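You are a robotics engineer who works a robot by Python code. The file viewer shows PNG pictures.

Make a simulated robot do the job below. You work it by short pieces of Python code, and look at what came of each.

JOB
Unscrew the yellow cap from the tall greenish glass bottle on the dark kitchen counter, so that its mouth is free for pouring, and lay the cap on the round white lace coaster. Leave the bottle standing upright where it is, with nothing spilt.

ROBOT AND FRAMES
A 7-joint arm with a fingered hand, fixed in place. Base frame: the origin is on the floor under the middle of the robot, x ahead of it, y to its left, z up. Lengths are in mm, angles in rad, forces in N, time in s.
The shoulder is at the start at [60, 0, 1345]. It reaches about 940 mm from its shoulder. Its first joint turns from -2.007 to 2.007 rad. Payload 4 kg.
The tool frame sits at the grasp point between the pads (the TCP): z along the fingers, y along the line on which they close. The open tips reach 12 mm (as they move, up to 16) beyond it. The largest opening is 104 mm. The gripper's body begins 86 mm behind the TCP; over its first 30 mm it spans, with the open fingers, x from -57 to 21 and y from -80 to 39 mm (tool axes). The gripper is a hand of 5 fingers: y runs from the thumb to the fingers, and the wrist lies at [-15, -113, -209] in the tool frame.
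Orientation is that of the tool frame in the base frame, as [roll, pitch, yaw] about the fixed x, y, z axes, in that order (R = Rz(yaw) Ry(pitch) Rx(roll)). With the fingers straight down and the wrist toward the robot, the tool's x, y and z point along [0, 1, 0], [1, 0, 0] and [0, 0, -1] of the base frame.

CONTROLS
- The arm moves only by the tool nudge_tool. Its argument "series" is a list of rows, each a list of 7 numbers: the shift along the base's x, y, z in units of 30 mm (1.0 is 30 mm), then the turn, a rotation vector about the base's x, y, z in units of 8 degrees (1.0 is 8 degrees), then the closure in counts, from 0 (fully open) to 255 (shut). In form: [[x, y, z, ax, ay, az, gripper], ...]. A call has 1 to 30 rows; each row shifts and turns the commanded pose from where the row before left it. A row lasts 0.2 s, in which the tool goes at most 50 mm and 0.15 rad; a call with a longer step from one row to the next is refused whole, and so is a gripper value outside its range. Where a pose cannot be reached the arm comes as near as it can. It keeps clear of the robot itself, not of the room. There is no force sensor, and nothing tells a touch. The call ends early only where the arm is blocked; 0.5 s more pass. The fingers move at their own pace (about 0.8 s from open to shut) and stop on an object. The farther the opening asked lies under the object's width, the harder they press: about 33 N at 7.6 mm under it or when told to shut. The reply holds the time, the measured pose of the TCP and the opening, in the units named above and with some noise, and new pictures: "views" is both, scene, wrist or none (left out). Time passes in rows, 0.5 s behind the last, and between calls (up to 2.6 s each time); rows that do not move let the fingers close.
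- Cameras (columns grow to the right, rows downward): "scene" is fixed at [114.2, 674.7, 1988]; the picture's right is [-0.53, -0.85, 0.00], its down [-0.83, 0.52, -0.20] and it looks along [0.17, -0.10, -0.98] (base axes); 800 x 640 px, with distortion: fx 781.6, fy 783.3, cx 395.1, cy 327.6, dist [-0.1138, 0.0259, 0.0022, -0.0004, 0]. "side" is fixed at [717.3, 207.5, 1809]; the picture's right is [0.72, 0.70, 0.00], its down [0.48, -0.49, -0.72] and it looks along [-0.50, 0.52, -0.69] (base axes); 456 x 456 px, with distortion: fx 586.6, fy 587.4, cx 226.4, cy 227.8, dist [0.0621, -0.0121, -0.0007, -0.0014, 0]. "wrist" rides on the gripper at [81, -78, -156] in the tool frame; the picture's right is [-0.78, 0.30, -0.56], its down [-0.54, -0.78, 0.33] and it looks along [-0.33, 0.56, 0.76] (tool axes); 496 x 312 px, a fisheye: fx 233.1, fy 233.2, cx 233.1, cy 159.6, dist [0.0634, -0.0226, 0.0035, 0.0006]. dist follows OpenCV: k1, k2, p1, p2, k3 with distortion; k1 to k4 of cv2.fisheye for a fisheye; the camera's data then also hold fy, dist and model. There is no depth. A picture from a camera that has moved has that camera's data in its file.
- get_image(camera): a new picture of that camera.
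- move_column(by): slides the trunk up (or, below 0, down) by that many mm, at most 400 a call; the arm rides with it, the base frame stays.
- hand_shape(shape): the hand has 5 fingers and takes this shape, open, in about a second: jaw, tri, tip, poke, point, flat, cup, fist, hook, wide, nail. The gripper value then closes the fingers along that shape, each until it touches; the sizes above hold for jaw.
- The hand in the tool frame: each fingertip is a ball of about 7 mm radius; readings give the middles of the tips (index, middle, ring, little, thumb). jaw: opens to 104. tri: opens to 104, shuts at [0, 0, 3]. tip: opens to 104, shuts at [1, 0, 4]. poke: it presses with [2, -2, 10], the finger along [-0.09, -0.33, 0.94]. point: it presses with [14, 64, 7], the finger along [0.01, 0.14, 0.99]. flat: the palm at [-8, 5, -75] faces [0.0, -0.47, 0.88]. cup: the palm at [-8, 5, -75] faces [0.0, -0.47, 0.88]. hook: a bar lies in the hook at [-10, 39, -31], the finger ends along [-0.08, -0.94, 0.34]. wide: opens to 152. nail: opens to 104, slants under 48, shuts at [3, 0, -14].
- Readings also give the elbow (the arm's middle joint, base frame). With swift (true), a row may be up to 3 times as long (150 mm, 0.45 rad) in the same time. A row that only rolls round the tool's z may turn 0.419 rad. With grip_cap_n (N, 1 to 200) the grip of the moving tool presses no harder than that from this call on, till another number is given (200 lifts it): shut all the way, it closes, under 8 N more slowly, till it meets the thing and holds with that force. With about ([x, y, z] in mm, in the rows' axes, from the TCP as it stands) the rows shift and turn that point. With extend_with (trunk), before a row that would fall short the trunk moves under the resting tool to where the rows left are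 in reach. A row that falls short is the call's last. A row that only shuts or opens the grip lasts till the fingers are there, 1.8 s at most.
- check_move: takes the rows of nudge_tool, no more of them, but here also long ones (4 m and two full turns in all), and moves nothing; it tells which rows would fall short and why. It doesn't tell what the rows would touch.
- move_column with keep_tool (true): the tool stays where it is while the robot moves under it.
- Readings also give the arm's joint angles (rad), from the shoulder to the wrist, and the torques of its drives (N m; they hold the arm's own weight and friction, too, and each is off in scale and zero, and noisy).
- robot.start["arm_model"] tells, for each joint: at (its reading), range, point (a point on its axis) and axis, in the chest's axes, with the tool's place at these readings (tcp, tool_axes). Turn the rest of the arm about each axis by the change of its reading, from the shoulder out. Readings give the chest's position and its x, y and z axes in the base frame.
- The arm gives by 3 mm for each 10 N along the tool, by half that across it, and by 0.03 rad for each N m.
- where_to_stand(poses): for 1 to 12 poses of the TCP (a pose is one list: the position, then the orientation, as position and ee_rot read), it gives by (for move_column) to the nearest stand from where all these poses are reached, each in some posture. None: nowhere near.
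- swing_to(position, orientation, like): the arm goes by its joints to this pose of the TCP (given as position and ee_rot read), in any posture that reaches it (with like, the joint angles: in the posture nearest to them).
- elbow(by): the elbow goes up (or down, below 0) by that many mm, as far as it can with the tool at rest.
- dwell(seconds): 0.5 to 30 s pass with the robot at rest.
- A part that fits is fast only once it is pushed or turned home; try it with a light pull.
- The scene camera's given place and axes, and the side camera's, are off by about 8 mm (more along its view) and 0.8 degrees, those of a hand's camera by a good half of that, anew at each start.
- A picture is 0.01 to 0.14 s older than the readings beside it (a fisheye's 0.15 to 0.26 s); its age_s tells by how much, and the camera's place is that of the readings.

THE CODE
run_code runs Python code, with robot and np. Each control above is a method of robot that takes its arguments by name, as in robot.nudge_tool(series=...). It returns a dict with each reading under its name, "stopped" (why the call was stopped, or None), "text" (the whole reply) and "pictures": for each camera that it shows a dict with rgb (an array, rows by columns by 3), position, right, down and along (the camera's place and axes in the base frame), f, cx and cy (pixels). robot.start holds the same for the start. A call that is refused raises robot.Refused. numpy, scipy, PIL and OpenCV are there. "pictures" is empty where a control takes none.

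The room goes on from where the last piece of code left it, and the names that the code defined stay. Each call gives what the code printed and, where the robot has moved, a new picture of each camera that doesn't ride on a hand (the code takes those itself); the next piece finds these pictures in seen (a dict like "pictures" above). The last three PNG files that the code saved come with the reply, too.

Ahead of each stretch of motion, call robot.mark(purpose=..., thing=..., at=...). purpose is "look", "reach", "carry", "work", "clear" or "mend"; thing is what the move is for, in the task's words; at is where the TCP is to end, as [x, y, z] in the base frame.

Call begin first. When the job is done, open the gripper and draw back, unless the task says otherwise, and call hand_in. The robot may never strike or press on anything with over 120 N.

Request:
begin()

```text
The code runs in /workdir/runs/start0.
clock: 0.0
position: [153.6, 419.3, 1363.9]
ee_rot: [-3.141, 0.002, 1.571]
opening: 103.6
shape: jaw
fingertips: [[5.7, 57.8, 3.0], [-10.8, 58.1, 3.2], [-27.9, 58.8, -0.6], [-43.6, 57.0, -19.1], [0.5, -59.2, 1.7]]
joint angles: [-1.309, 0.215, 0.361, 1.7, -0.735, 1.377, 1.864]
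joint torques: [-0.17, -13.28, 0.67, -5.11, -0.8, 0.38, -0.01]
elbow: [80.7, 71.3, 1689.0]
trunk travel left (down, up): [-925.0, 65.0]
chest position: [-0.2, 2.7, 1344.2]
chest axes: [[1.0, 0.0, -0.0001], [0.0, 1.0, -0.0018], [0.0001, 0.0018, 1.0]]
at 0 s; pictures: scene, side
```

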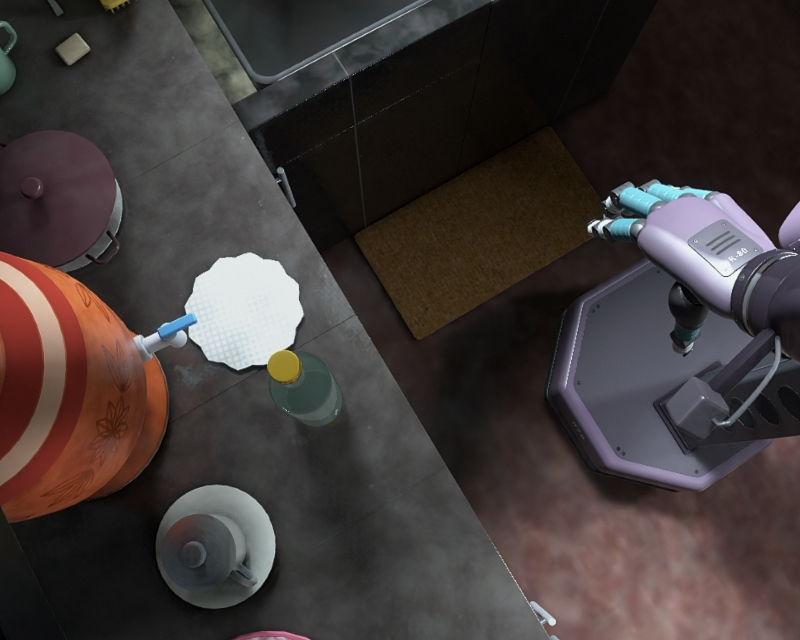

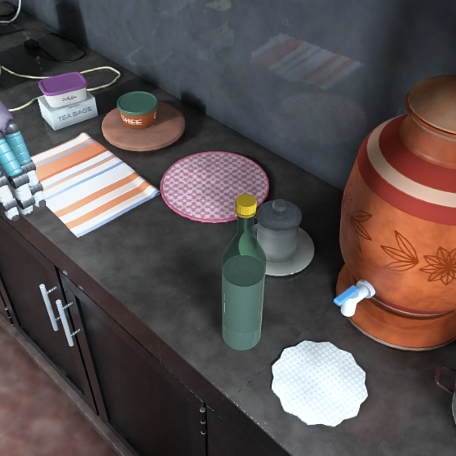

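```python
import json, cv2
from PIL import Image
st=robot.start
for k,v in st.items():
    if k=='pictures':
        for c,p in v.items():
            print(c,{a:(b if a!='rgb' else b.shape) for a,b in p.items()})
    else: print(k, v)
w=robot.get_image(camera='wrist')
print(w['text'])
print({a:(b if a!='rgb' else b.shape) for a,b in w['pictures']['wrist'].items()})
def save(img,name,box=None,s=1):
    im=Image.fromarray(img)
    if box: im=im.crop(box)
    im=im.resize((int(im.width*s),int(im.height*s)),Image.BICUBIC)
    im.save(name)
save(st['pictures']['scene']['rgb'],'a.png',(160,230,380,450),4)
save(st['pictures']['side']['rgb'],'b.png',(170,170,400,440),4)
save(w['pictures']['wrist']['rgb'],'c.png',None,2)
```

```text
stopped None
text clock: 0.0
position: [153.6, 419.3, 1363.9]
ee_rot: [-3.141, 0.002, 1.571]
opening: 103.6
shape: jaw
fingertips: [[5.7, 57.8, 3.0], [-10.8, 58.1, 3.2], [-27.9, 58.8, -0.6], [-43.6, 57.0, -19.1], [0.5, -59.2, 1.7]]
joint angles: [-1.309, 0.215, 0.361, 1.7, -0.735, 1.377, 1.864]
joint torques: [-0.17, -13.28, 0.67, -5.11, -0.8, 0.38, -0.01]
elbow: [80.7, 71.3, 1689.0]
trunk travel left (down, up): [-925.0, 65.0]
chest position: [-0.2, 2.7, 1344.2]
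chest axes: [[1.0, 0.0, -0.0001], [0.0, 1.0, -0.0018], [0.0001, 0.0018, 1.0]]
clock 0.0
position [153.6, 419.3, 1363.9]
ee_rot [-3.141, 0.002, 1.571]
opening 103.6
shape jaw
fingertips [[5.7, 57.8, 3.0], [-10.8, 58.1, 3.2], [-27.9, 58.8, -0.6], [-43.6, 57.0, -19.1], [0.5, -59.2, 1.7]]
joint angles [-1.309, 0.215, 0.361, 1.7, -0.735, 1.377, 1.864]
joint torques [-0.17, -13.28, 0.67, -5.11, -0.8, 0.38, -0.01]
elbow [80.7, 71.3, 1689.0]
trunk travel left (down, up) [-925.0, 65.0]
chest position [-0.2, 2.7, 1344.2]
chest axes [[1.0, 0.0, -0.0001], [0.0, 1.0, -0.0018], [0.0001, 0.0018, 1.0]]
scene {'position': array([ 114.2,  674.7, 1988. ]), 'right': array([-0.5286, -0.8489,  0.    ]), 'down': array([-0.8322,  0.5182, -0.1974]), 'along': array([ 0.1676, -0.1044, -0.9803]), 'f': 781.6, 'cx': 395.1, 'cy': 327.6, 'fy': 783.3, 'dist': array([-0.1138,  0.0259,  0.0022, -0.0004,  0.    ]), 'model': 'radial', 'age_s': 0.08, 'rgb': (640, 800, 3)}
wrist {'position': array([  75.9,  499.1, 1520. ]), 'right': array([ 0.2961, -0.7757,  0.5574]), 'down': array([-0.7764, -0.5354, -0.3326]), 'along': array([ 0.5564, -0.3342, -0.7607]), 'f': 233.1, 'cx': 233.1, 'cy': 159.6, 'fy': 233.2, 'dist': array([ 0.0634, -0.0226,  0.0035,  0.0006]), 'model': 'fisheye', 'age_s': 0.224, 'rgb': (312, 496, 3)}
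side {'position': array([ 717.3,  207.5, 1809. ]), 'right': array([0.716 , 0.6981, 0.    ]), 'down': array([ 0.4826, -0.4949, -0.7227]), 'along': array([-0.5045,  0.5174, -0.6912]), 'f': 586.6, 'cx': 226.4, 'cy': 227.8, 'fy': 587.4, 'dist': array([ 0.0621, -0.0121, -0.0007, -0.0014,  0.    ]), 'model': 'radial', 'age_s': 0.127, 'rgb': (456, 456, 3)}
arm_model {'at': [-1.30882, 0.2152, 0.36163, 1.69978, -0.73478, 1.37741, 1.86471], 'range': [[-1.95477, 1.95477], [-0.31416, 2.70526], [-2.56563, 2.56563], [0.03491, 2.6529], [-2.86234, 2.86234], [-2.00713, 2.00713], [-3.00197, 3.00197]], 'point': [[59.9, -2.2, -99.9], [59.9, -2.4, 0.1], [65.7, 19.1, 102.7], [79.2, 69.2, 342.2], [66.8, 174.5, 306.1], [40.3, 398.2, 229.5], [82.4, 398.4, 173.6]], 'axis': [[0.0001, 0.0018, -1.0], [-0.9659, 0.259, 0.0004], [0.0552, 0.2045, 0.9773], [-0.9929, -0.0917, 0.0753], [-0.1112, 0.9402, -0.322], [-0.7645, -0.288, -0.5768], [0.6018, 0.0021, -0.7986]], 'slides': [False, False, False, False, False, False, False], 'tcp': [153.8, 413.8, 20.3], 'tool_axes': [[0.0001, 1.0, 0.0027], [1.0, -0.0001, 0.0], [0.0, 0.0027, -1.0]]}
taken
{'position': array([  75.9,  499.1, 1520. ]), 'right': array([ 0.2961, -0.7757,  0.5574]), 'down': array([-0.7764, -0.5354, -0.3326]), 'along': array([ 0.5564, -0.3342, -0.7607]), 'f': 233.1, 'cx': 233.1, 'cy': 159.6, 'fy': 233.2, 'dist': array([ 0.0634, -0.0226,  0.0035,  0.0006]), 'model': 'fisheye', 'age_s': 0.224, 'rgb': (312, 496, 3)}
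at 0 s; pictures: a.png, b.png, c.png
```

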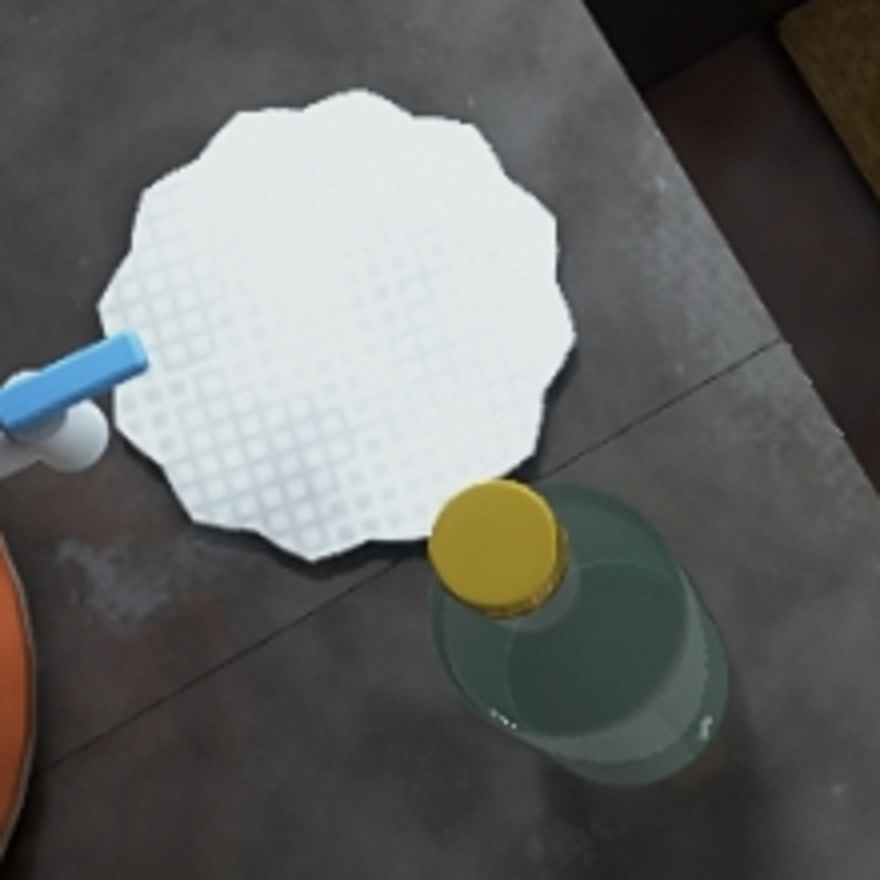

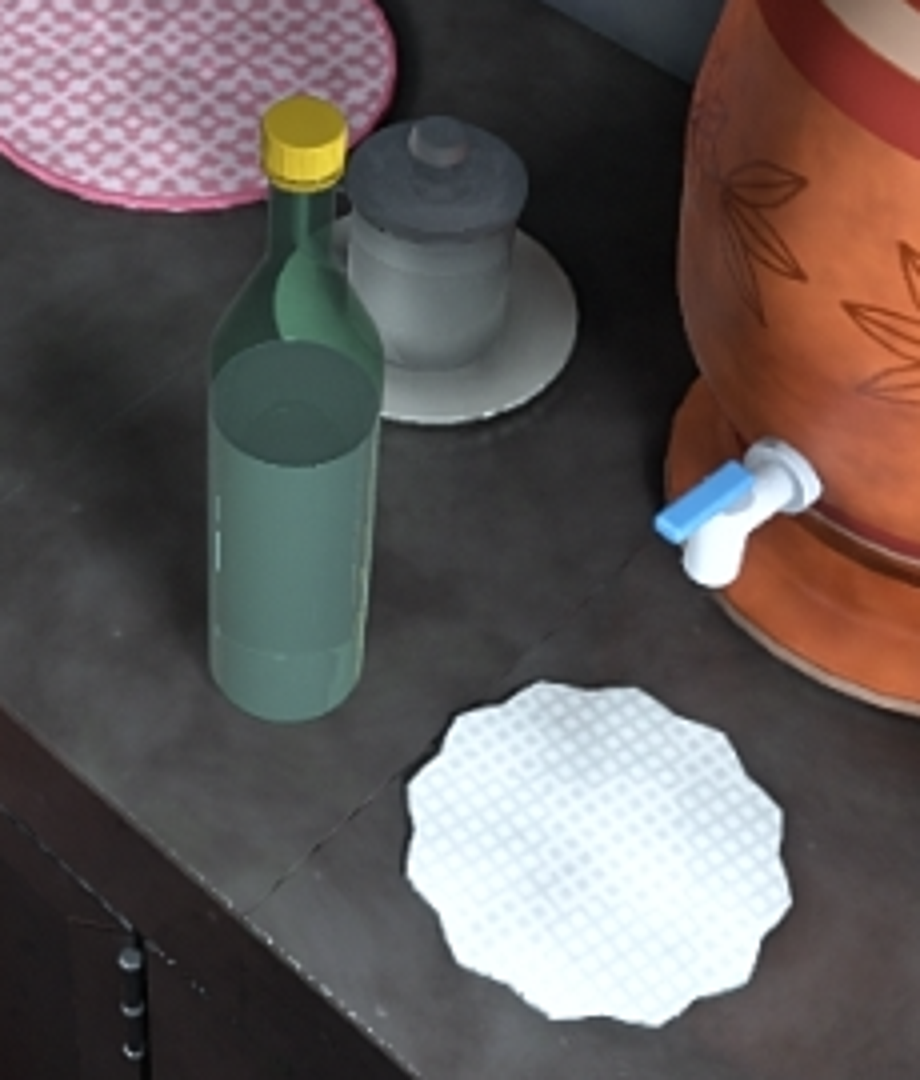

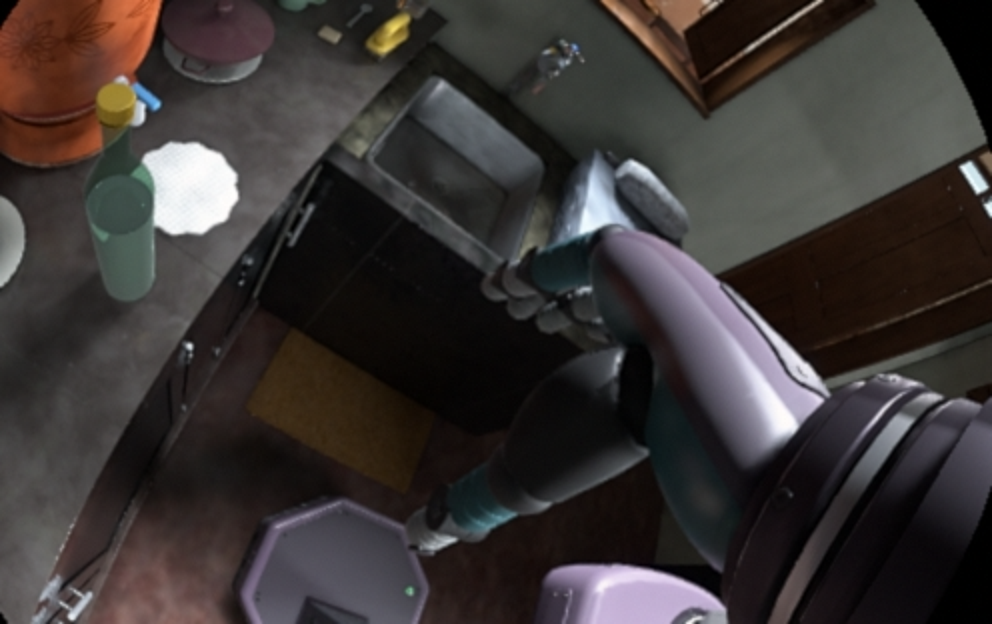

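```python
from scipy.spatial.transform import Rotation as Rot
def KK(p): return np.array([[p['f'],0,p['cx']],[0,p.get('fy',p['f']),p['cy']],[0,0,1.]])
def RR(p): return np.array([p['right'],p['down'],p['along']])
def ray(p,uv):
    pt=np.array(uv,float).reshape(1,1,2)
    if p['model']=='fisheye': n=cv2.fisheye.undistortPoints(pt,KK(p),np.array(p['dist'],float))[0,0]
    else: n=cv2.undistortPoints(pt,KK(p),np.array(p['dist'],float))[0,0]
    d=RR(p).T@np.array([n[0],n[1],1.]); return np.array(p['position'],float),d/np.linalg.norm(d)
def proj(p,X):
    X=np.atleast_2d(np.array(X,float)); c=(X-p['position'])@RR(p).T
    if p['model']=='fisheye':
        r=np.hypot(c[:,0],c[:,1]); th=np.arctan2(r,c[:,2]); k=p['dist']
        td=th*(1+k[0]*th**2+k[1]*th**4+k[2]*th**6+k[3]*th**8)
        return np.c_[p['f']*td*c[:,0]/r+p['cx'],p['fy']*td*c[:,1]/r+p['cy']]
    return cv2.projectPoints(c.reshape(-1,1,3),np.zeros(3),np.zeros(3),KK(p),np.array(p['dist'],float))[0][:,0]
def tri(rs):
    A=np.zeros((3,3));b=np.zeros(3)
    for o,d in rs:
        M=np.eye(3)-np.outer(d,d);A+=M;b+=M@o
    X=np.linalg.solve(A,b)
    return X,[round(float(np.linalg.norm((np.eye(3)-np.outer(d,d))@(X-o))),1) for o,d in rs]
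def onz(p,uv,z):
    o,d=ray(p,uv); return o+d*(z-o[2])/d[2]
P0=st['pictures'];S,D,W=P0['scene'],P0['side'],P0['wrist']
def c2(u,v,box,s): return (box[0]+(u+.5)/s-.5,box[1]+(v+.5)/s-.5)
bs=(160,230);bd=(170,170)
cs=c2(493,543,bs,4);cd=c2(304,123,bd,4);cw=c2(116,96,(0,0),2)
print('cap',tri([ray(S,cs),ray(D,cd)]),tri([ray(S,cs),ray(D,cd),ray(W,cw)]))
ks=c2(338,325,bs,4);kd=c2(598,853,bd,4);kw=c2(190,188,(0,0),2)
print('coaster',tri([ray(S,ks),ray(D,kd)]),tri([ray(S,ks),ray(D,kd),ray(W,kw)]))
print('seam',tri([ray(S,c2(783,340,bs,4)),ray(D,c2(245,918,bd,4))]))
print('tap',tri([ray(S,c2(138,350,bs,4)),ray(D,c2(663,522,bd,4))]))
save(S['rgb'],'a.png',None,1.6)
save(D['rgb'],'b.png',None,2.5)
```

```text
cap (array([ 270.73281245,  707.461552  , 1225.79110518]), [0.2, 0.2]) (array([ 272.9645059 ,  704.80639704, 1227.75967867]), [3.7, 0.8, 4.2])
coaster (array([439.53627097, 729.82053058, 884.30227692]), [0.5, 0.5]) (array([441.6700955 , 725.23238769, 890.84473622]), [5.9, 0.6, 6.3])
seam (array([349.34521329, 595.99778941, 885.32153046]), [0.1, 0.1])
tap (array([ 415.19748906,  777.21310907, 1052.72029151]), [1.6, 1.6])
at 0 s; pictures: a.png, b.png
```

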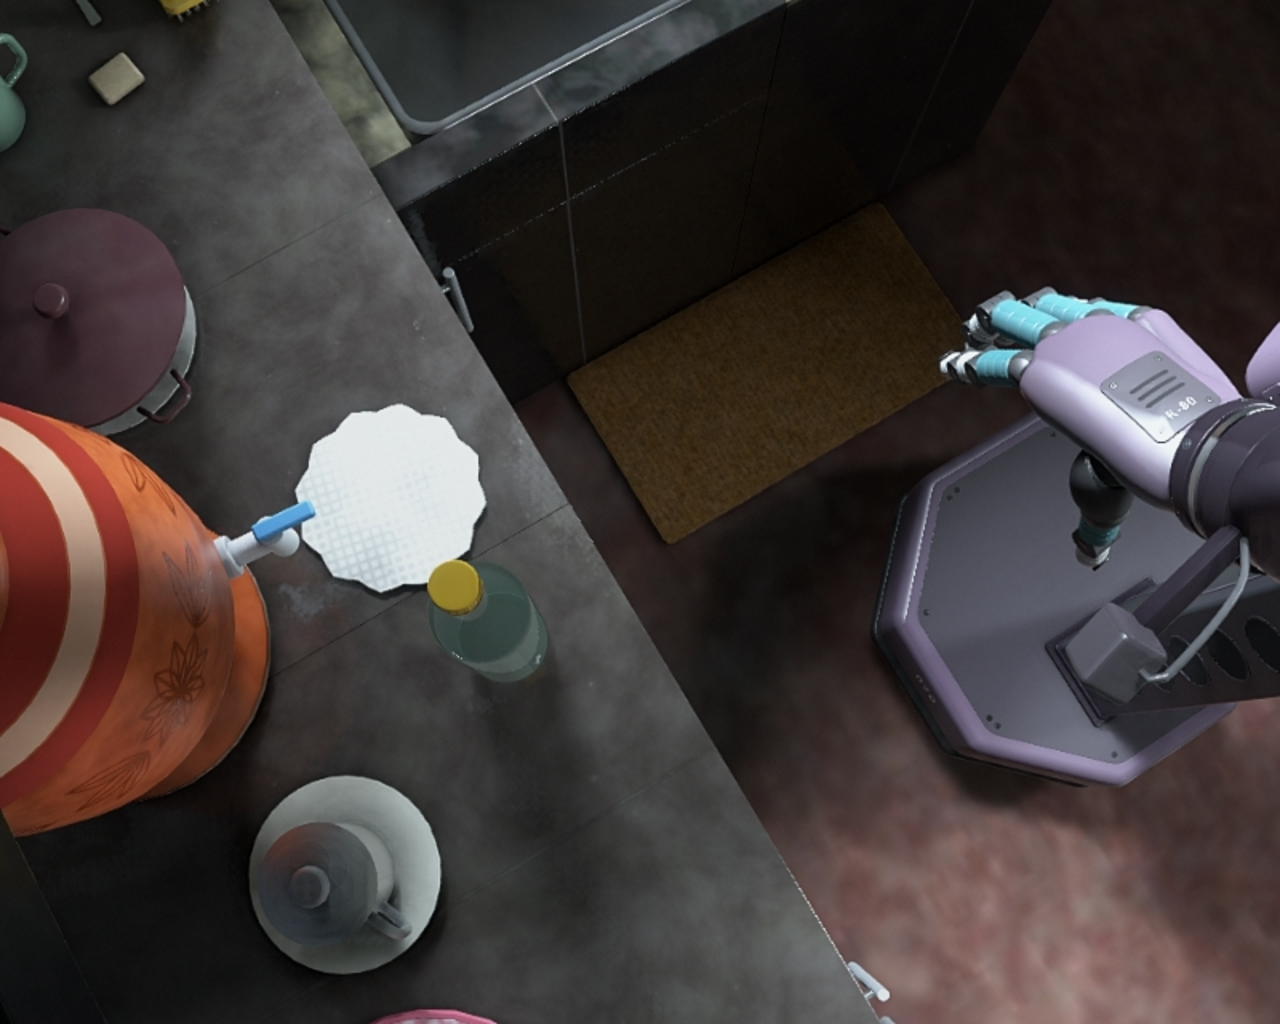

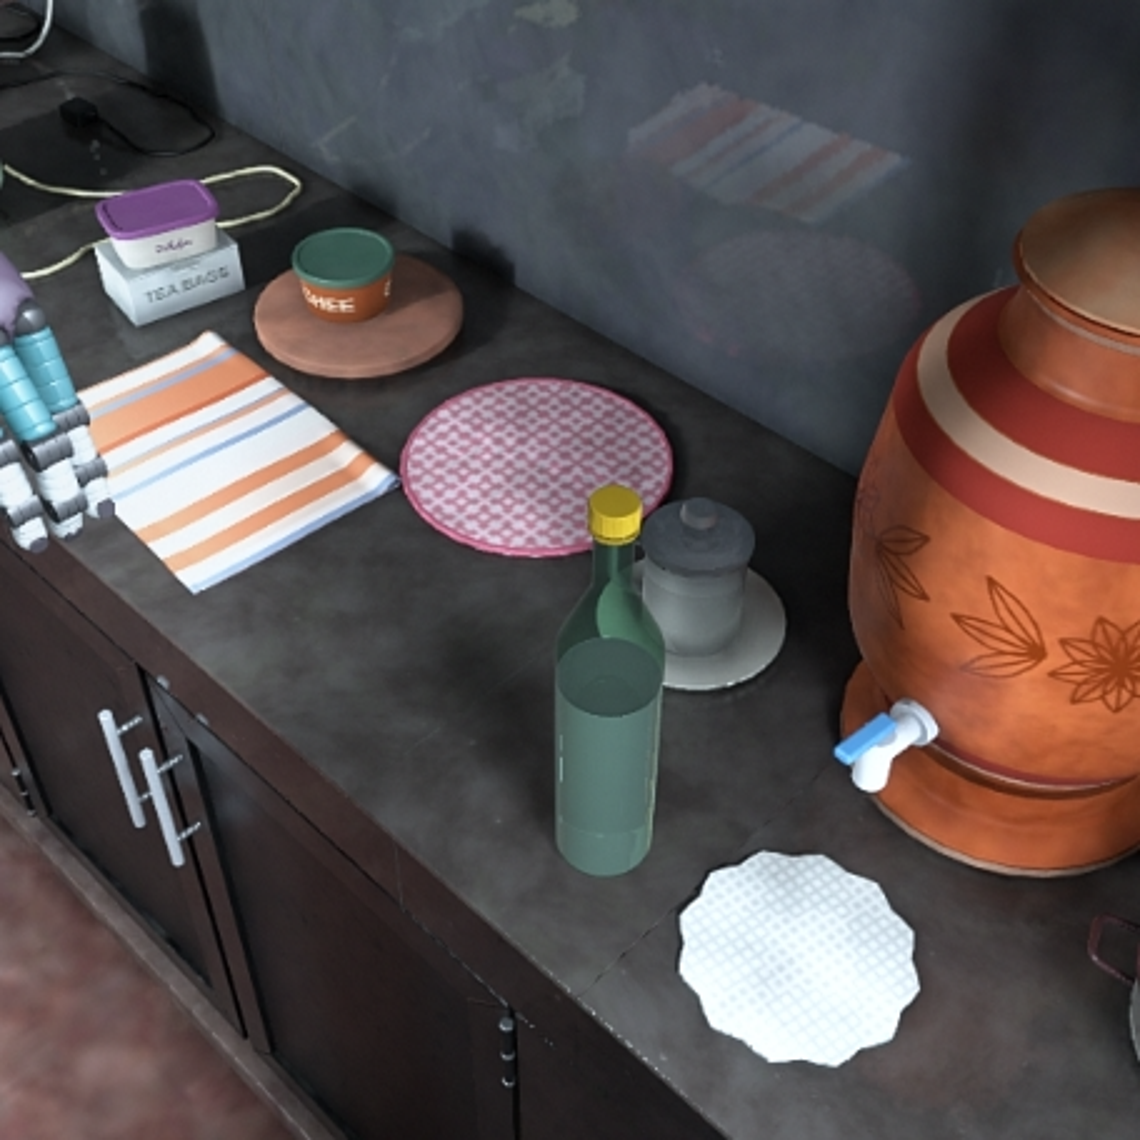

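```python
def circ(c,r,n=72):
    a=np.linspace(0,2*np.pi,n); return np.c_[c[0]+r*np.cos(a),c[1]+r*np.sin(a),np.full(n,c[2])]
def overlay(p,curves,name,box=None,s=1,pts=None):
    im=Image.fromarray(p['rgb'])
    if box is None: box=(0,0,im.width,im.height)
    im=im.crop(box); im=np.array(im.resize((int(im.width*s),int(im.height*s)),Image.BICUBIC))
    for C in curves:
        uv=(proj(p,C)-np.array(box[:2])+.5)*s-.5
        cv2.polylines(im,[np.round(uv*16).astype(np.int32)],False,(255,0,255),1,cv2.LINE_AA,4)
    if pts is not None:
        for u in (proj(p,pts)-np.array(box[:2])+.5)*s-.5:
            cv2.circle(im,(int(round(u[0])),int(round(u[1]))),3,(0,255,0),-1)
    if name: Image.fromarray(im).save(name)
    return im
cx,cy=270.7,707.5
cur=[circ((cx,cy,1225.8),16),circ((cx,cy,1204),16),circ((cx,cy,885),37),circ((cx,cy,1080),37),circ((439.5,730,885),78)]
print('tap root',tri([ray(S,(228/1.6,557/1.6)),ray(D,(915/2.5,722/2.5))]))
pot=(400,985)
cur+=[circ((*pot,885),150),circ((*pot,1200),165),circ((*pot,1400),70)]
def tool(r): return np.array(r['position'],float),Rot.from_euler('xyz',r['ee_rot']).as_matrix()
def tips(r):
    p,R=tool(r); return p+np.array(r['fingertips'])@R.T
overlay(S,cur,'a.png',None,1.6,tips(st));overlay(D,cur,'b.png',None,2.5,tips(st));overlay(W,cur,'c.png',None,2.5,tips(st))
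```

```text
tap root (array([ 425.57891258,  856.94503403, 1022.63166083]), [0.9, 0.9])
at 0 s; pictures: a.png, b.png, c.png
```

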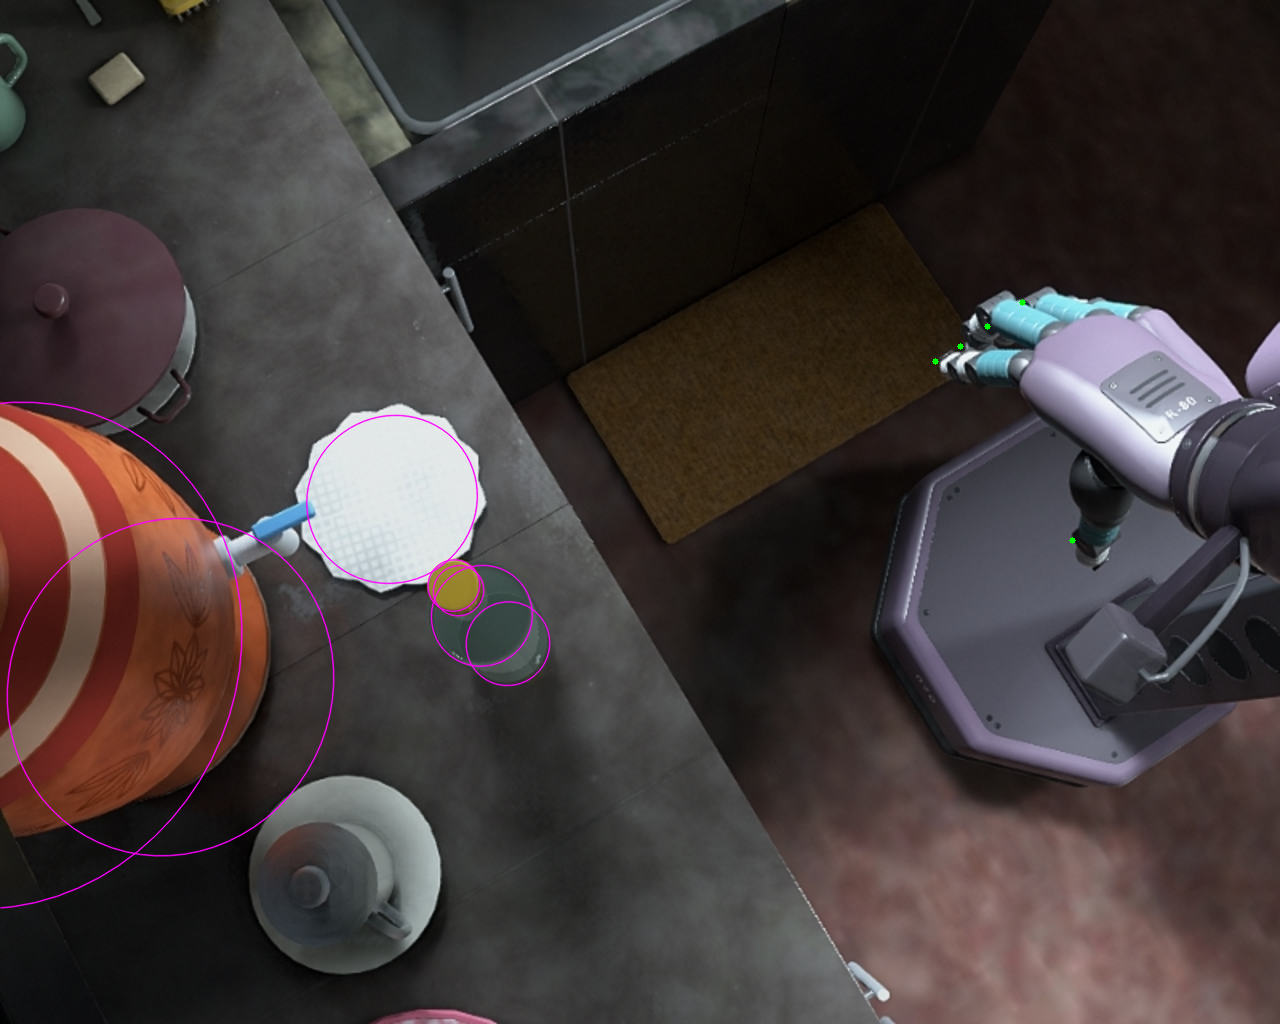

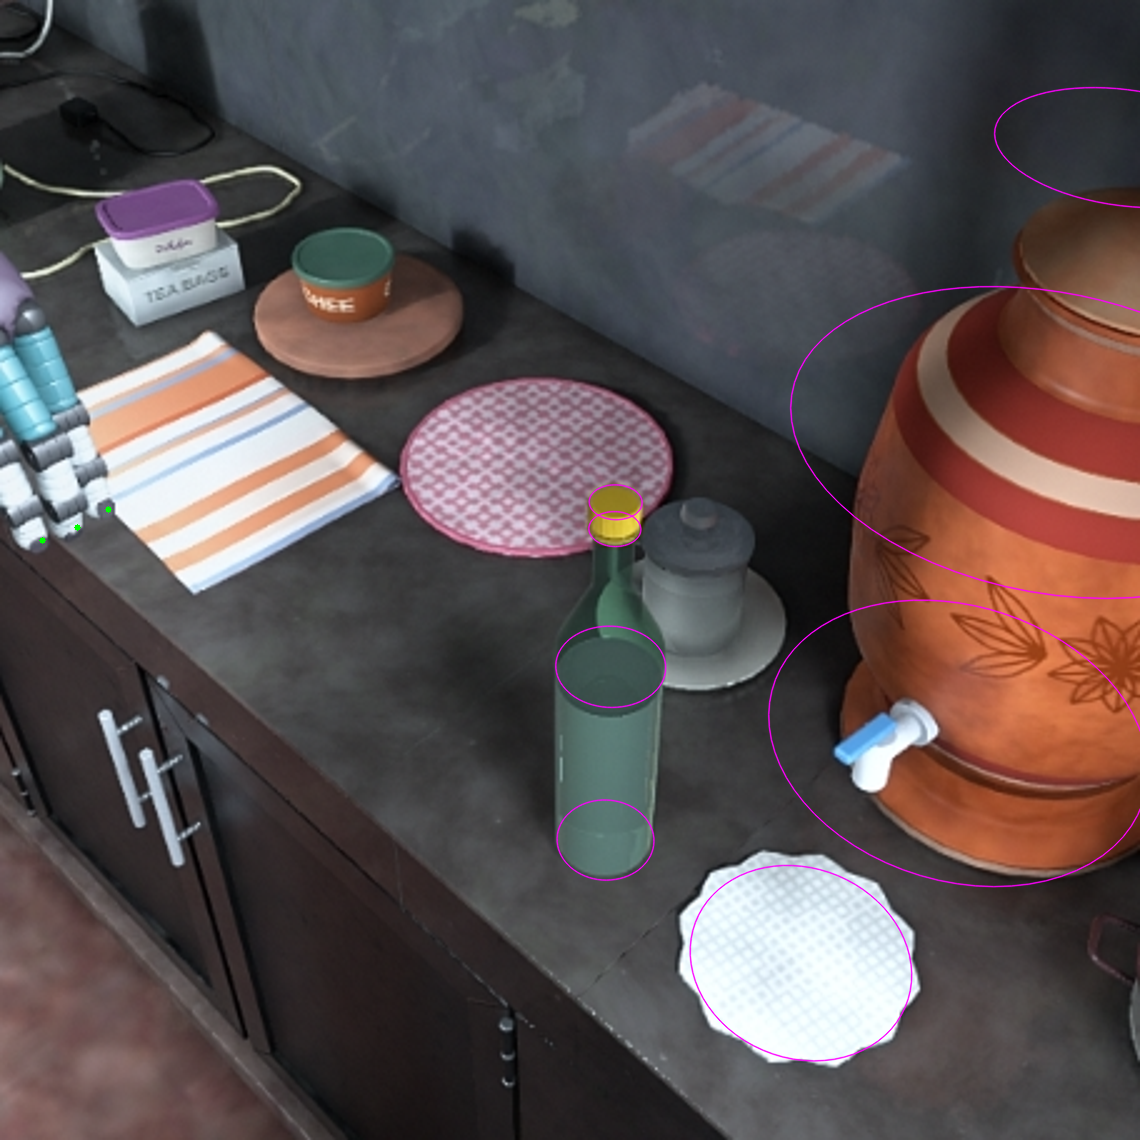

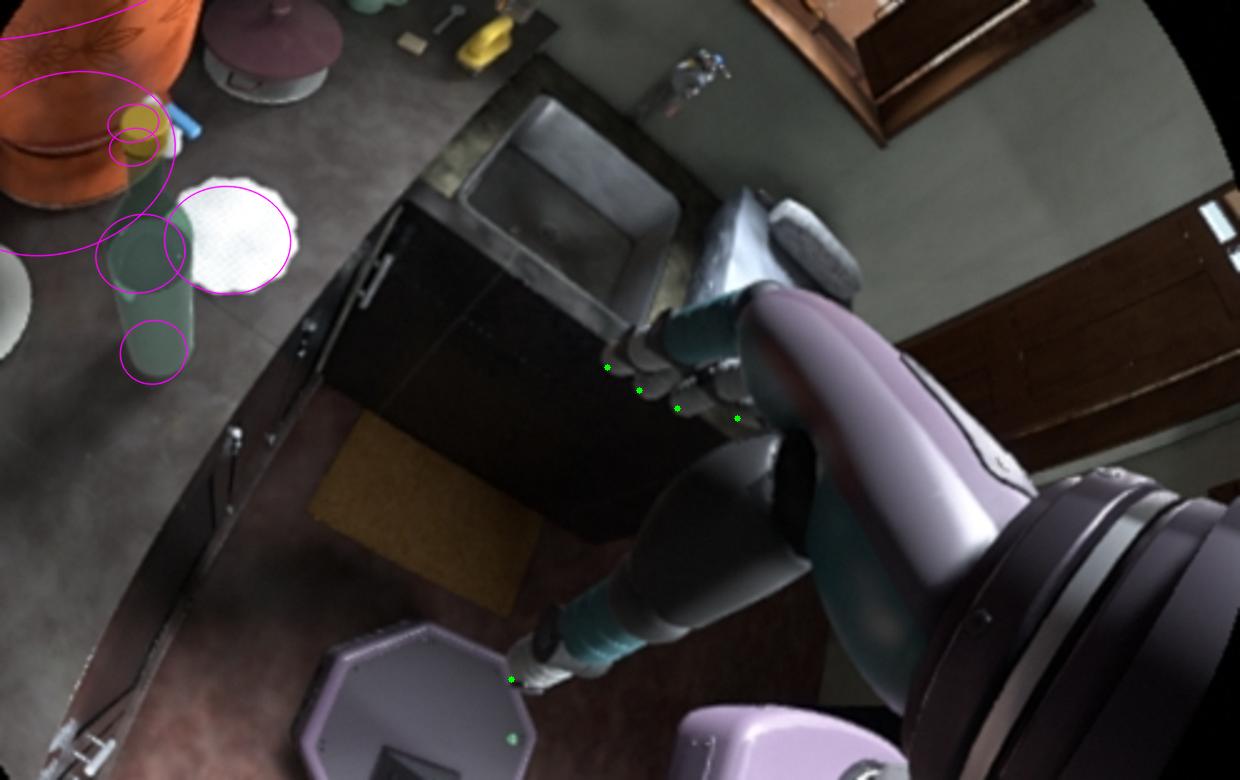

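```python
AM=st['arm_model']
from scipy.optimize import least_squares
def fk(q,chest=np.array(st['chest position']),CA=np.array(st['chest axes'])):
    R=np.eye(3);t=np.zeros(3);pts=[];axs=[]
    for i in range(7):
        a=np.array(AM['axis'][i]);a=a/np.linalg.norm(a);p=np.array(AM['point'][i])
        pts.append(R@p+t);axs.append(R@a)
        Ri=Rot.from_rotvec(a*(q[i]-AM['at'][i])).as_matrix()
        t=t+R@(p-Ri@p);R=R@Ri
    P=R@np.array(AM['tcp'])+t;Rt=R@np.array(AM['tool_axes']).T
    return chest+CA.T@P,CA.T@Rt,chest+np.array(pts)@CA,np.array(axs)@CA
P,Rt,pts,axs=fk(st['joint angles']);print(P,Rt.round(3),pts.round(0))
print(np.linalg.norm(pts[3]-pts[1]),np.linalg.norm(pts[5]-pts[3]))
def Rdown(yaw_deg): return Rot.from_euler('xyz',[np.pi,0,np.radians(yaw_deg)]).as_matrix()
def row(p0,R0,p1,R1,g):
    return [*((np.array(p1)-p0)/30),*(np.degrees(Rot.from_matrix(R1@R0.T).as_rotvec())/8),g]
p0,R0=tool(st)
cap=np.array([272,706,1217.])
for y0 in (90,95,100,105):
    rows=[row(p0,R0,cap,Rdown(y0),0)]+[[0,0,0,0,0,5/8,0]]*28
    r=robot.check_move(series=rows);print(y0,r['text'][:900]);print()
```

```text
[ 153.78579235  416.50386928 1363.75784885] [[-0.     1.     0.   ]
 [ 1.     0.     0.001]
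 [ 0.001  0.    -1.   ]] [[  60.    0. 1244.]
 [  60.    0. 1344.]
 [  66.   22. 1447.]
 [  79.   72. 1686.]
 [  67.  178. 1650.]
 [  40.  401. 1573.]
 [  82.  401. 1517.]]
350.0455077132746 349.9369763935057
90 would fall short: row 29 (row 29: joint 4 at its end (1 is at the shoulder); short by 3.0 mm and 0.122 rad; no clear posture reaches the last pose from here; it does with the tool turned by [0.524, 0.052, 0.0] rad about the base axes; with extend_with the robot looks for a place from which the rows are in reach)
fingertips at the last pose, as now bent (base frame): [[224.0, 737.0, 1214.0], [234.0, 750.0, 1213.0], [245.0, 763.0, 1217.0], [256.0, 774.0, 1236.0], [317.0, 666.0, 1215.0]]

95 would fall short: row 28, 29 (row 28: joint 4 at its end (1 is at the shoulder); short by 3.0 mm and 0.122 rad; no clear posture reaches the last pose from here; it does with the tool turned by [0.524, 0.087, 0.0] rad about the base axes; with extend_with the robot looks for a place from which the rows are in reach)
fingertips at the last pose, as now bent (base frame): [[221.0, 732.0, 1214.0], [230.0, 747.0, 1213.0], [240.0, 761.0, 1217.0], [250.0, 772.0, 1236.0], [321.0, 670.0, 1215.0]]

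100 would fall short: row 27, 28, 29 (row 27: joint 4 at its end (1 is at the shoulder); short by 3.0 mm and 0.122 rad; no clear posture reaches the last pose from here; it does with the tool turned by [0.454, -0.262, 0.0] rad about the base axes; with extend_with the robot looks for a place from which the rows are in reach)
fingertips at the last pose, as now bent (base frame): [[219.0, 728.0, 1214.0], [227.0, 743.0, 1213.0], [235.0, 758.0, 1217.0], [244.0, 770.0, 1236.0], [323.0, 674.0, 1215.0]]

105 would fall short: row 26, 27, 28, 29 (row 26: joint 4 at its end (1 is at the shoulder); short by 3.0 mm and 0.122 rad; no clear posture reaches the last pose from here; it does with the tool turned by [0.471, -0.227, 0.0] rad about the base axes; with extend_with the robot looks for a place from which the rows are in reach)
fingertips at the last pose, as now bent (base frame): [[217.0, 723.0, 1214.0], [223.0, 739.0, 1213.0], [231.0, 754.0, 1217.0], [239.0, 767.0, 1236.0], [326.0, 679.0, 1215.0]]
at 0 s; pictures: scene, side
```

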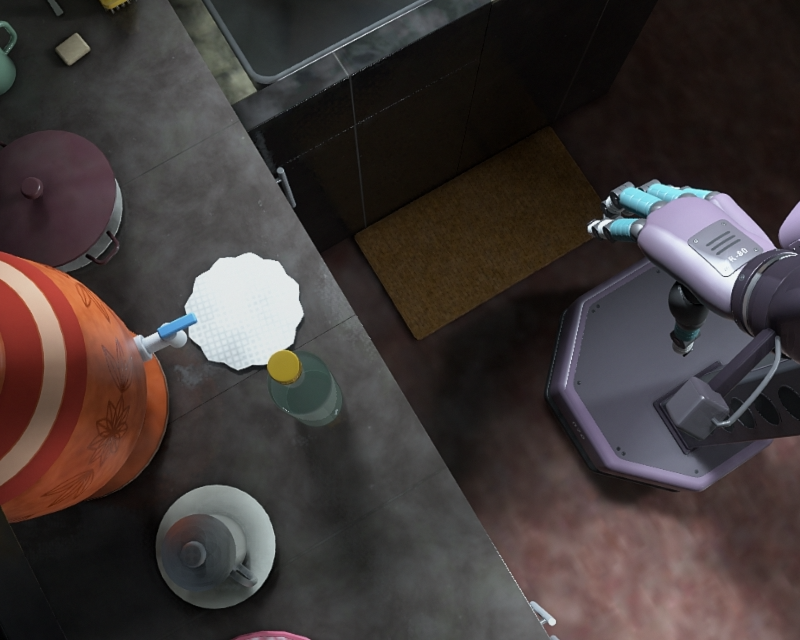

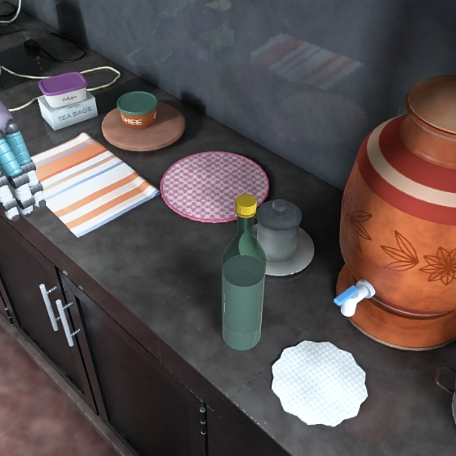

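```python
from scipy.spatial.transform import Slerp
cmd={'p':p0.copy(),'R':R0.copy(),'g':0}
LOG=[]
def ease(n):
    t=np.arange(1,n+1)/n; return 0.5-0.5*np.cos(np.pi*t)
def rows_from(poses,c=None):
    c=c or cmd;p,R=c['p'],c['R'];out=[]
    for (p1,R1,g) in poses:
        out.append([float(x) for x in row(p,R,p1,R1,g)]);p,R=np.array(p1,float),R1
    return out
def line(p1,R1,n,g=None,frm=None):
    pa,Ra,ga=frm if frm else (cmd['p'],cmd['R'],cmd['g'])
    g=ga if g is None else g
    rv=Rot.from_matrix(R1@Ra.T).as_rotvec()
    return [(pa+(np.array(p1,float)-pa)*s,Rot.from_rotvec(rv*s).as_matrix()@Ra,round(ga+(g-ga)*s)) for s in ease(n)]
def show(r):
    p,R=tool(r)
    print('t',r['clock'],'stopped',r['stopped'],'pos',p,'err',(p-cmd['p']).round(1),'rot err deg',np.degrees(Rot.from_matrix(R@cmd['R'].T).as_rotvec()).round(2),'yaw',round(np.degrees(r['ee_rot'][2])%360,1))
    print(' open',r['opening'],'tips',r['fingertips']);print(' q',r['joint angles'],'tau',r['joint torques'],'chest',r['chest position'])
def go(poses,views='both',**kw):
    r=robot.nudge_tool(series=rows_from(poses),views=views,**kw)
    cmd['p'],cmd['R'],cmd['g']=np.array(poses[-1][0],float),poses[-1][1],poses[-1][2]
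    LOG.append((dict(cmd),r));show(r);return r
def grab(cam,n=1):
    ps=[robot.get_image(camera=cam)['pictures'][cam] for _ in range(n)]
    p=dict(ps[-1]);p['f32']=np.mean([q['rgb'].astype(np.float32) for q in ps],0);p['rgb']=p['f32'].round().astype(np.uint8)
    for k in ('position','right','down','along'): p[k]=np.mean([q[k] for q in ps],0)
    return p
def snap(n=4): return {c:grab(c,n) for c in ('scene','side','wrist')}
A0=snap(6)
robot.mark(purpose='reach',thing='yellow cap',at=[272,706,1216])
r=robot.hand_shape(shape='tri');show(r)
r1=go(line([270,702,1285],Rdown(100),13,g=100),views='none')
A1=snap(4)
cur=[circ((cx,cy,1225.8),16),circ((cx,cy,1204),16),circ((cx,cy,885),37),circ((439.5,730,885),85)]
overlay(A1['wrist'],cur,'c.png',None,2.5,tips(r1))
overlay(A1['side'],cur,'b.png',(130,60,380,310),4,tips(r1))
overlay(A1['scene'],cur,'a.png',(130,220,480,520),3,tips(r1))
```

```text
t 0.9 stopped None pos [ 153.9  419.3 1364.4] err [0.3 0.  0.5] rot err deg [-0.06 -0.   -0.  ] yaw 90.0
 open 101.9 tips [[8.5, 58.0, 2.7], [-9.4, 58.7, 4.2], [-24.8, -7.6, -49.5], [-36.9, -10.8, -54.4], [0.5, -59.2, 1.7]]
 q [-1.309, 0.215, 0.361, 1.698, -0.735, 1.379, 1.862] tau [-0.17, -13.17, 0.52, -5.52, -0.78, 0.34, -0.05] chest [-0.2, 2.7, 1344.2]
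t 4.8 stopped None pos [ 269.9  699.9 1287.3] err [-0.1 -2.1  2.3] rot err deg [ 0.28  0.08 -0.25] yaw 99.8
 open 65.2 tips [[8.0, 38.4, 3.3], [-9.5, 38.5, 3.9], [-25.9, -7.5, -55.1], [-35.9, -7.3, -62.3], [0.3, -38.8, 2.8]]
 q [-1.361, 1.148, 0.278, 0.412, -0.88, 1.424, 1.342] tau [0.02, -29.45, -0.28, -5.43, -0.72, -0.17, 0.02] chest [1.4, 3.6, 1345.2]
at 5 s; pictures: scene, side, c.png, b.png, a.png
```

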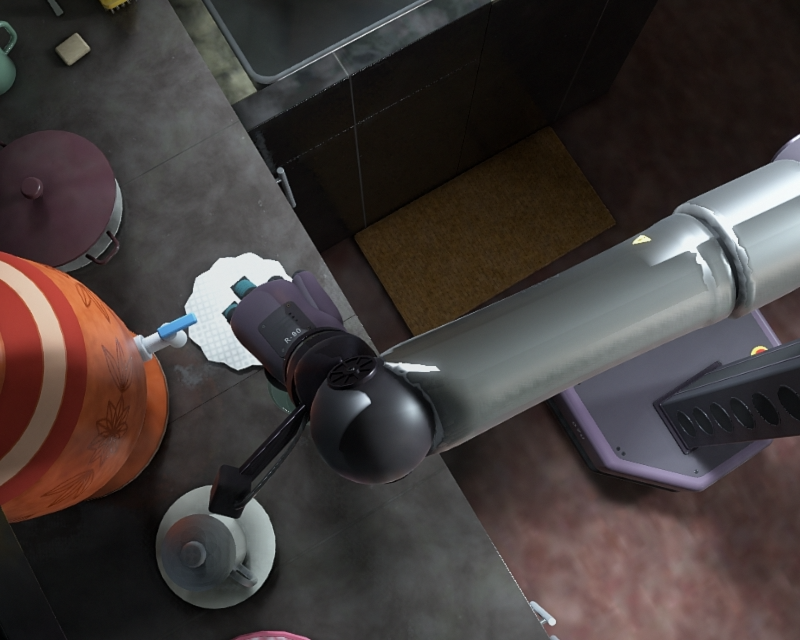

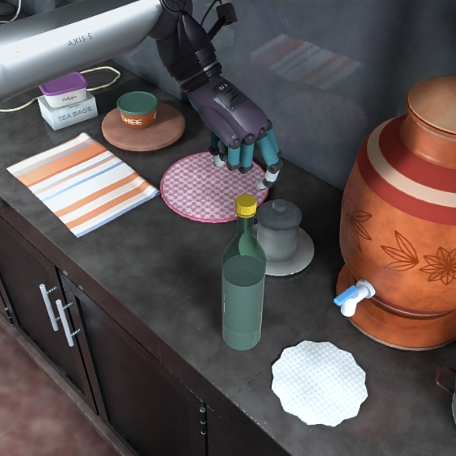

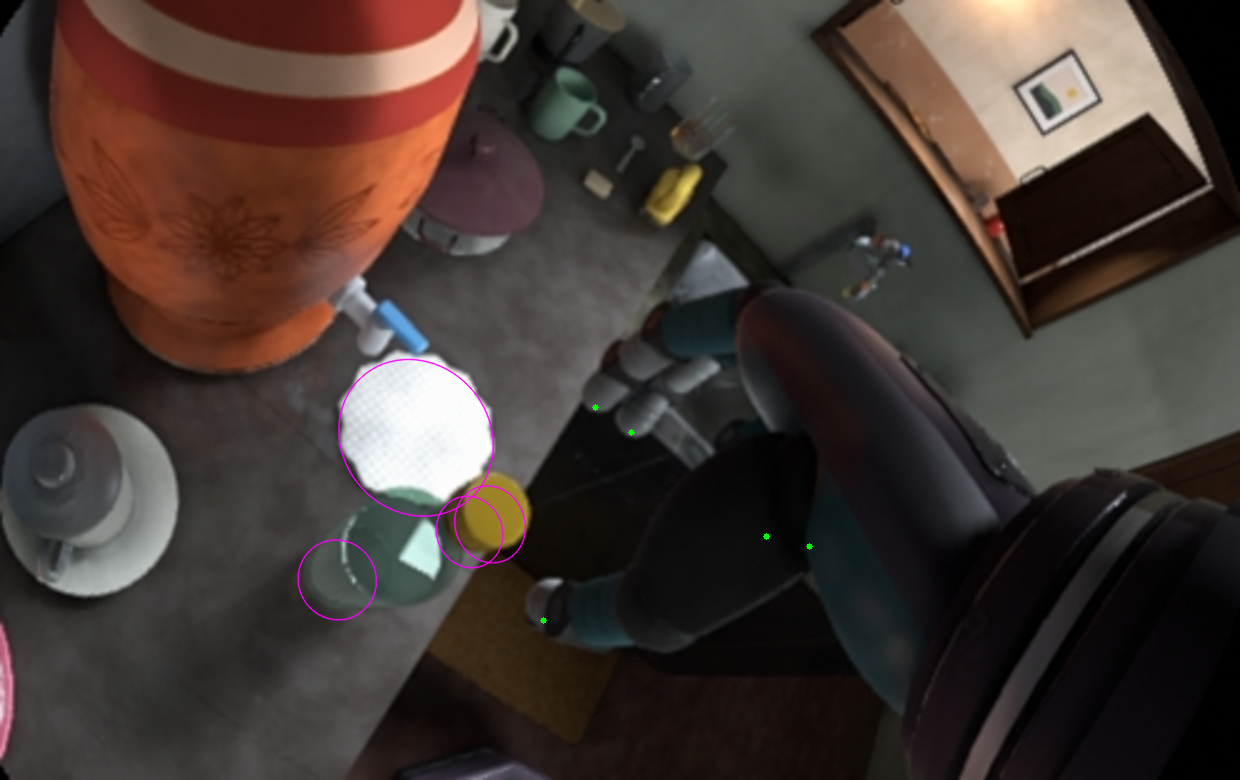

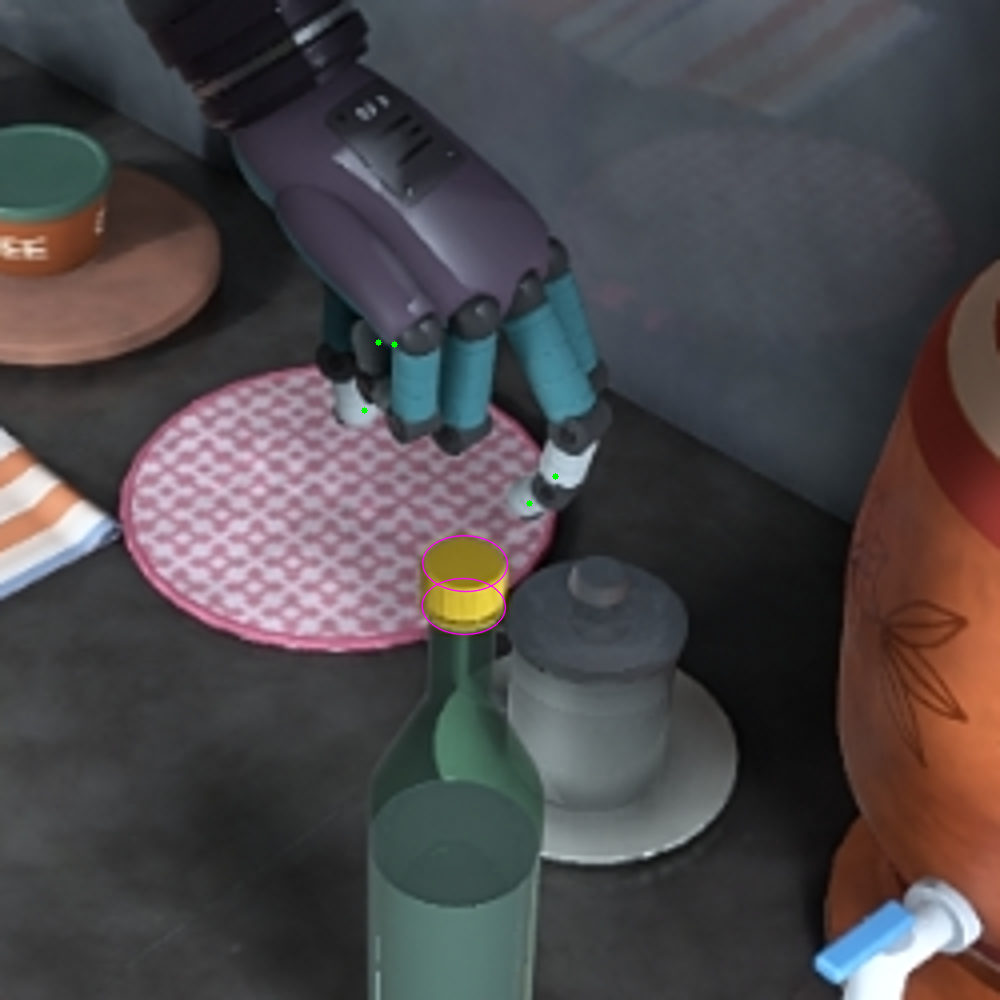

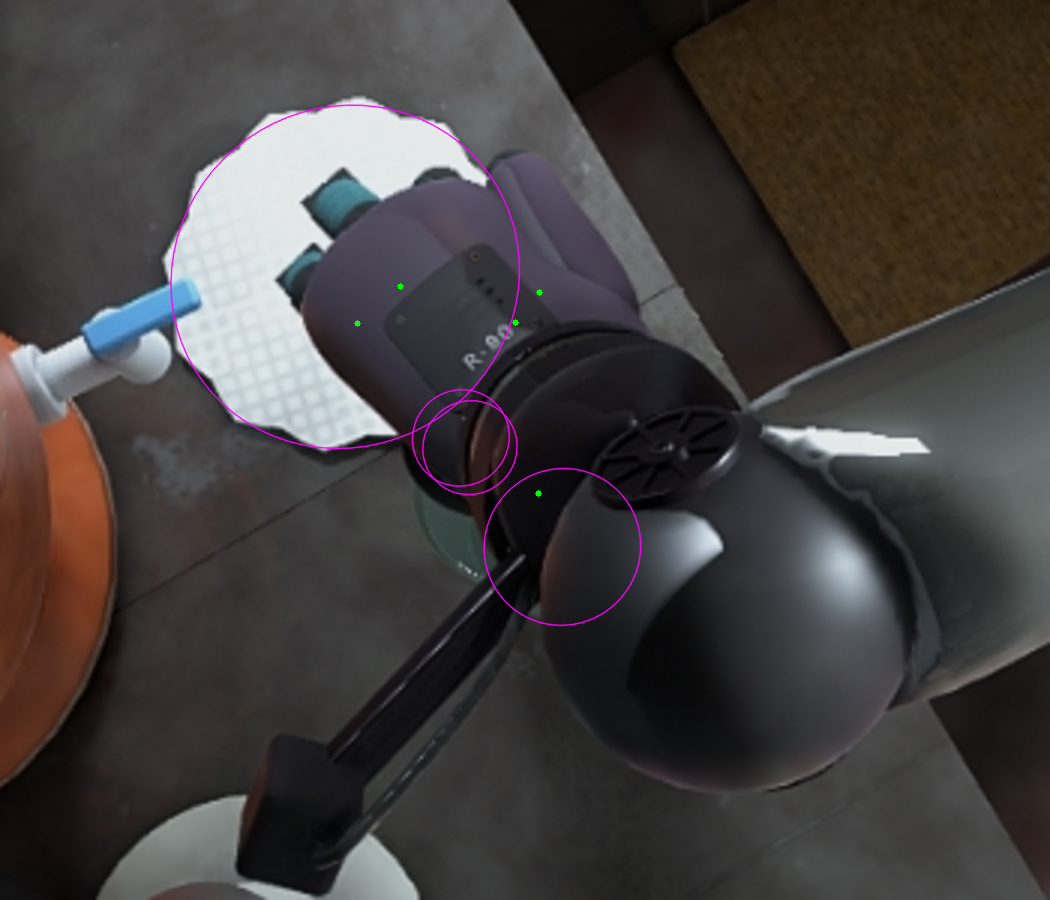

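```python
def gam(p,g=0.6):
    q=dict(p);q['rgb']=(255*(p['f32']/255)**g).clip(0,255).astype(np.uint8);return q
def grid(p,box,s,name,step=10):
    im=np.array(Image.fromarray(p['rgb']).crop(box).resize(((box[2]-box[0])*s,(box[3]-box[1])*s),Image.BICUBIC))
    for x in range((box[0]//step+1)*step,box[2],step):
        X=int((x-box[0]+.5)*s);cv2.putText(im,str(x),(X-12,12),0,.4,(0,255,255),1)
        for y in range((box[1]//step+1)*step,box[3],step):
            Y=int((y-box[1]+.5)*s);cv2.circle(im,(X,Y),1,(0,255,255),-1)
    for y in range((box[1]//step+1)*step,box[3],step):
        cv2.putText(im,str(y),(0,int((y-box[1]+.5)*s)+4),0,.4,(0,255,255),1)
    Image.fromarray(im).save(name)
A1=snap(10)
grid(gam(A1['wrist']),(160,130,290,265),8,'a.png')
grid(gam(A1['side'],.8),(200,145,290,230),11,'b.png')
grid(gam(A0['side'],.8),(0,170,60,230),12,'c.png')
print(A1['wrist']['position'],RR(A1['wrist']))
Rw0=RR(A0['wrist']);
print(R0.T@(A0['wrist']['position']-p0),(R0.T@Rw0.T).T)
p1,R1=tool(r1);print(R1.T@(A1['wrist']['position']-p1),(R1.T@RR(A1['wrist']).T).T)
print(robot.get_image(camera='wrist').keys())
```

```text
[ 179.8  767.5 1442.9] [[ 0.4249 -0.7176  0.5518]
 [-0.6753 -0.6572 -0.3347]
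 [ 0.6029 -0.2304 -0.7639]]
[  79.50346433  -77.77633927 -156.21325235] [[-0.77687354  0.29561253 -0.55602266]
 [-0.53457559 -0.77631114  0.33412996]
 [-0.33279125  0.55678305  0.76103726]]
[  82.66158847  -77.43974412 -155.14276594] [[-0.77643303  0.29688163 -0.55586514]
 [-0.53498608 -0.77666376  0.33248958]
 [-0.33300722  0.55561406  0.76191535]]
dict_keys(['stopped', 'text', 'taken', 'pictures'])
at 5 s; pictures: a.png, b.png, c.png
```

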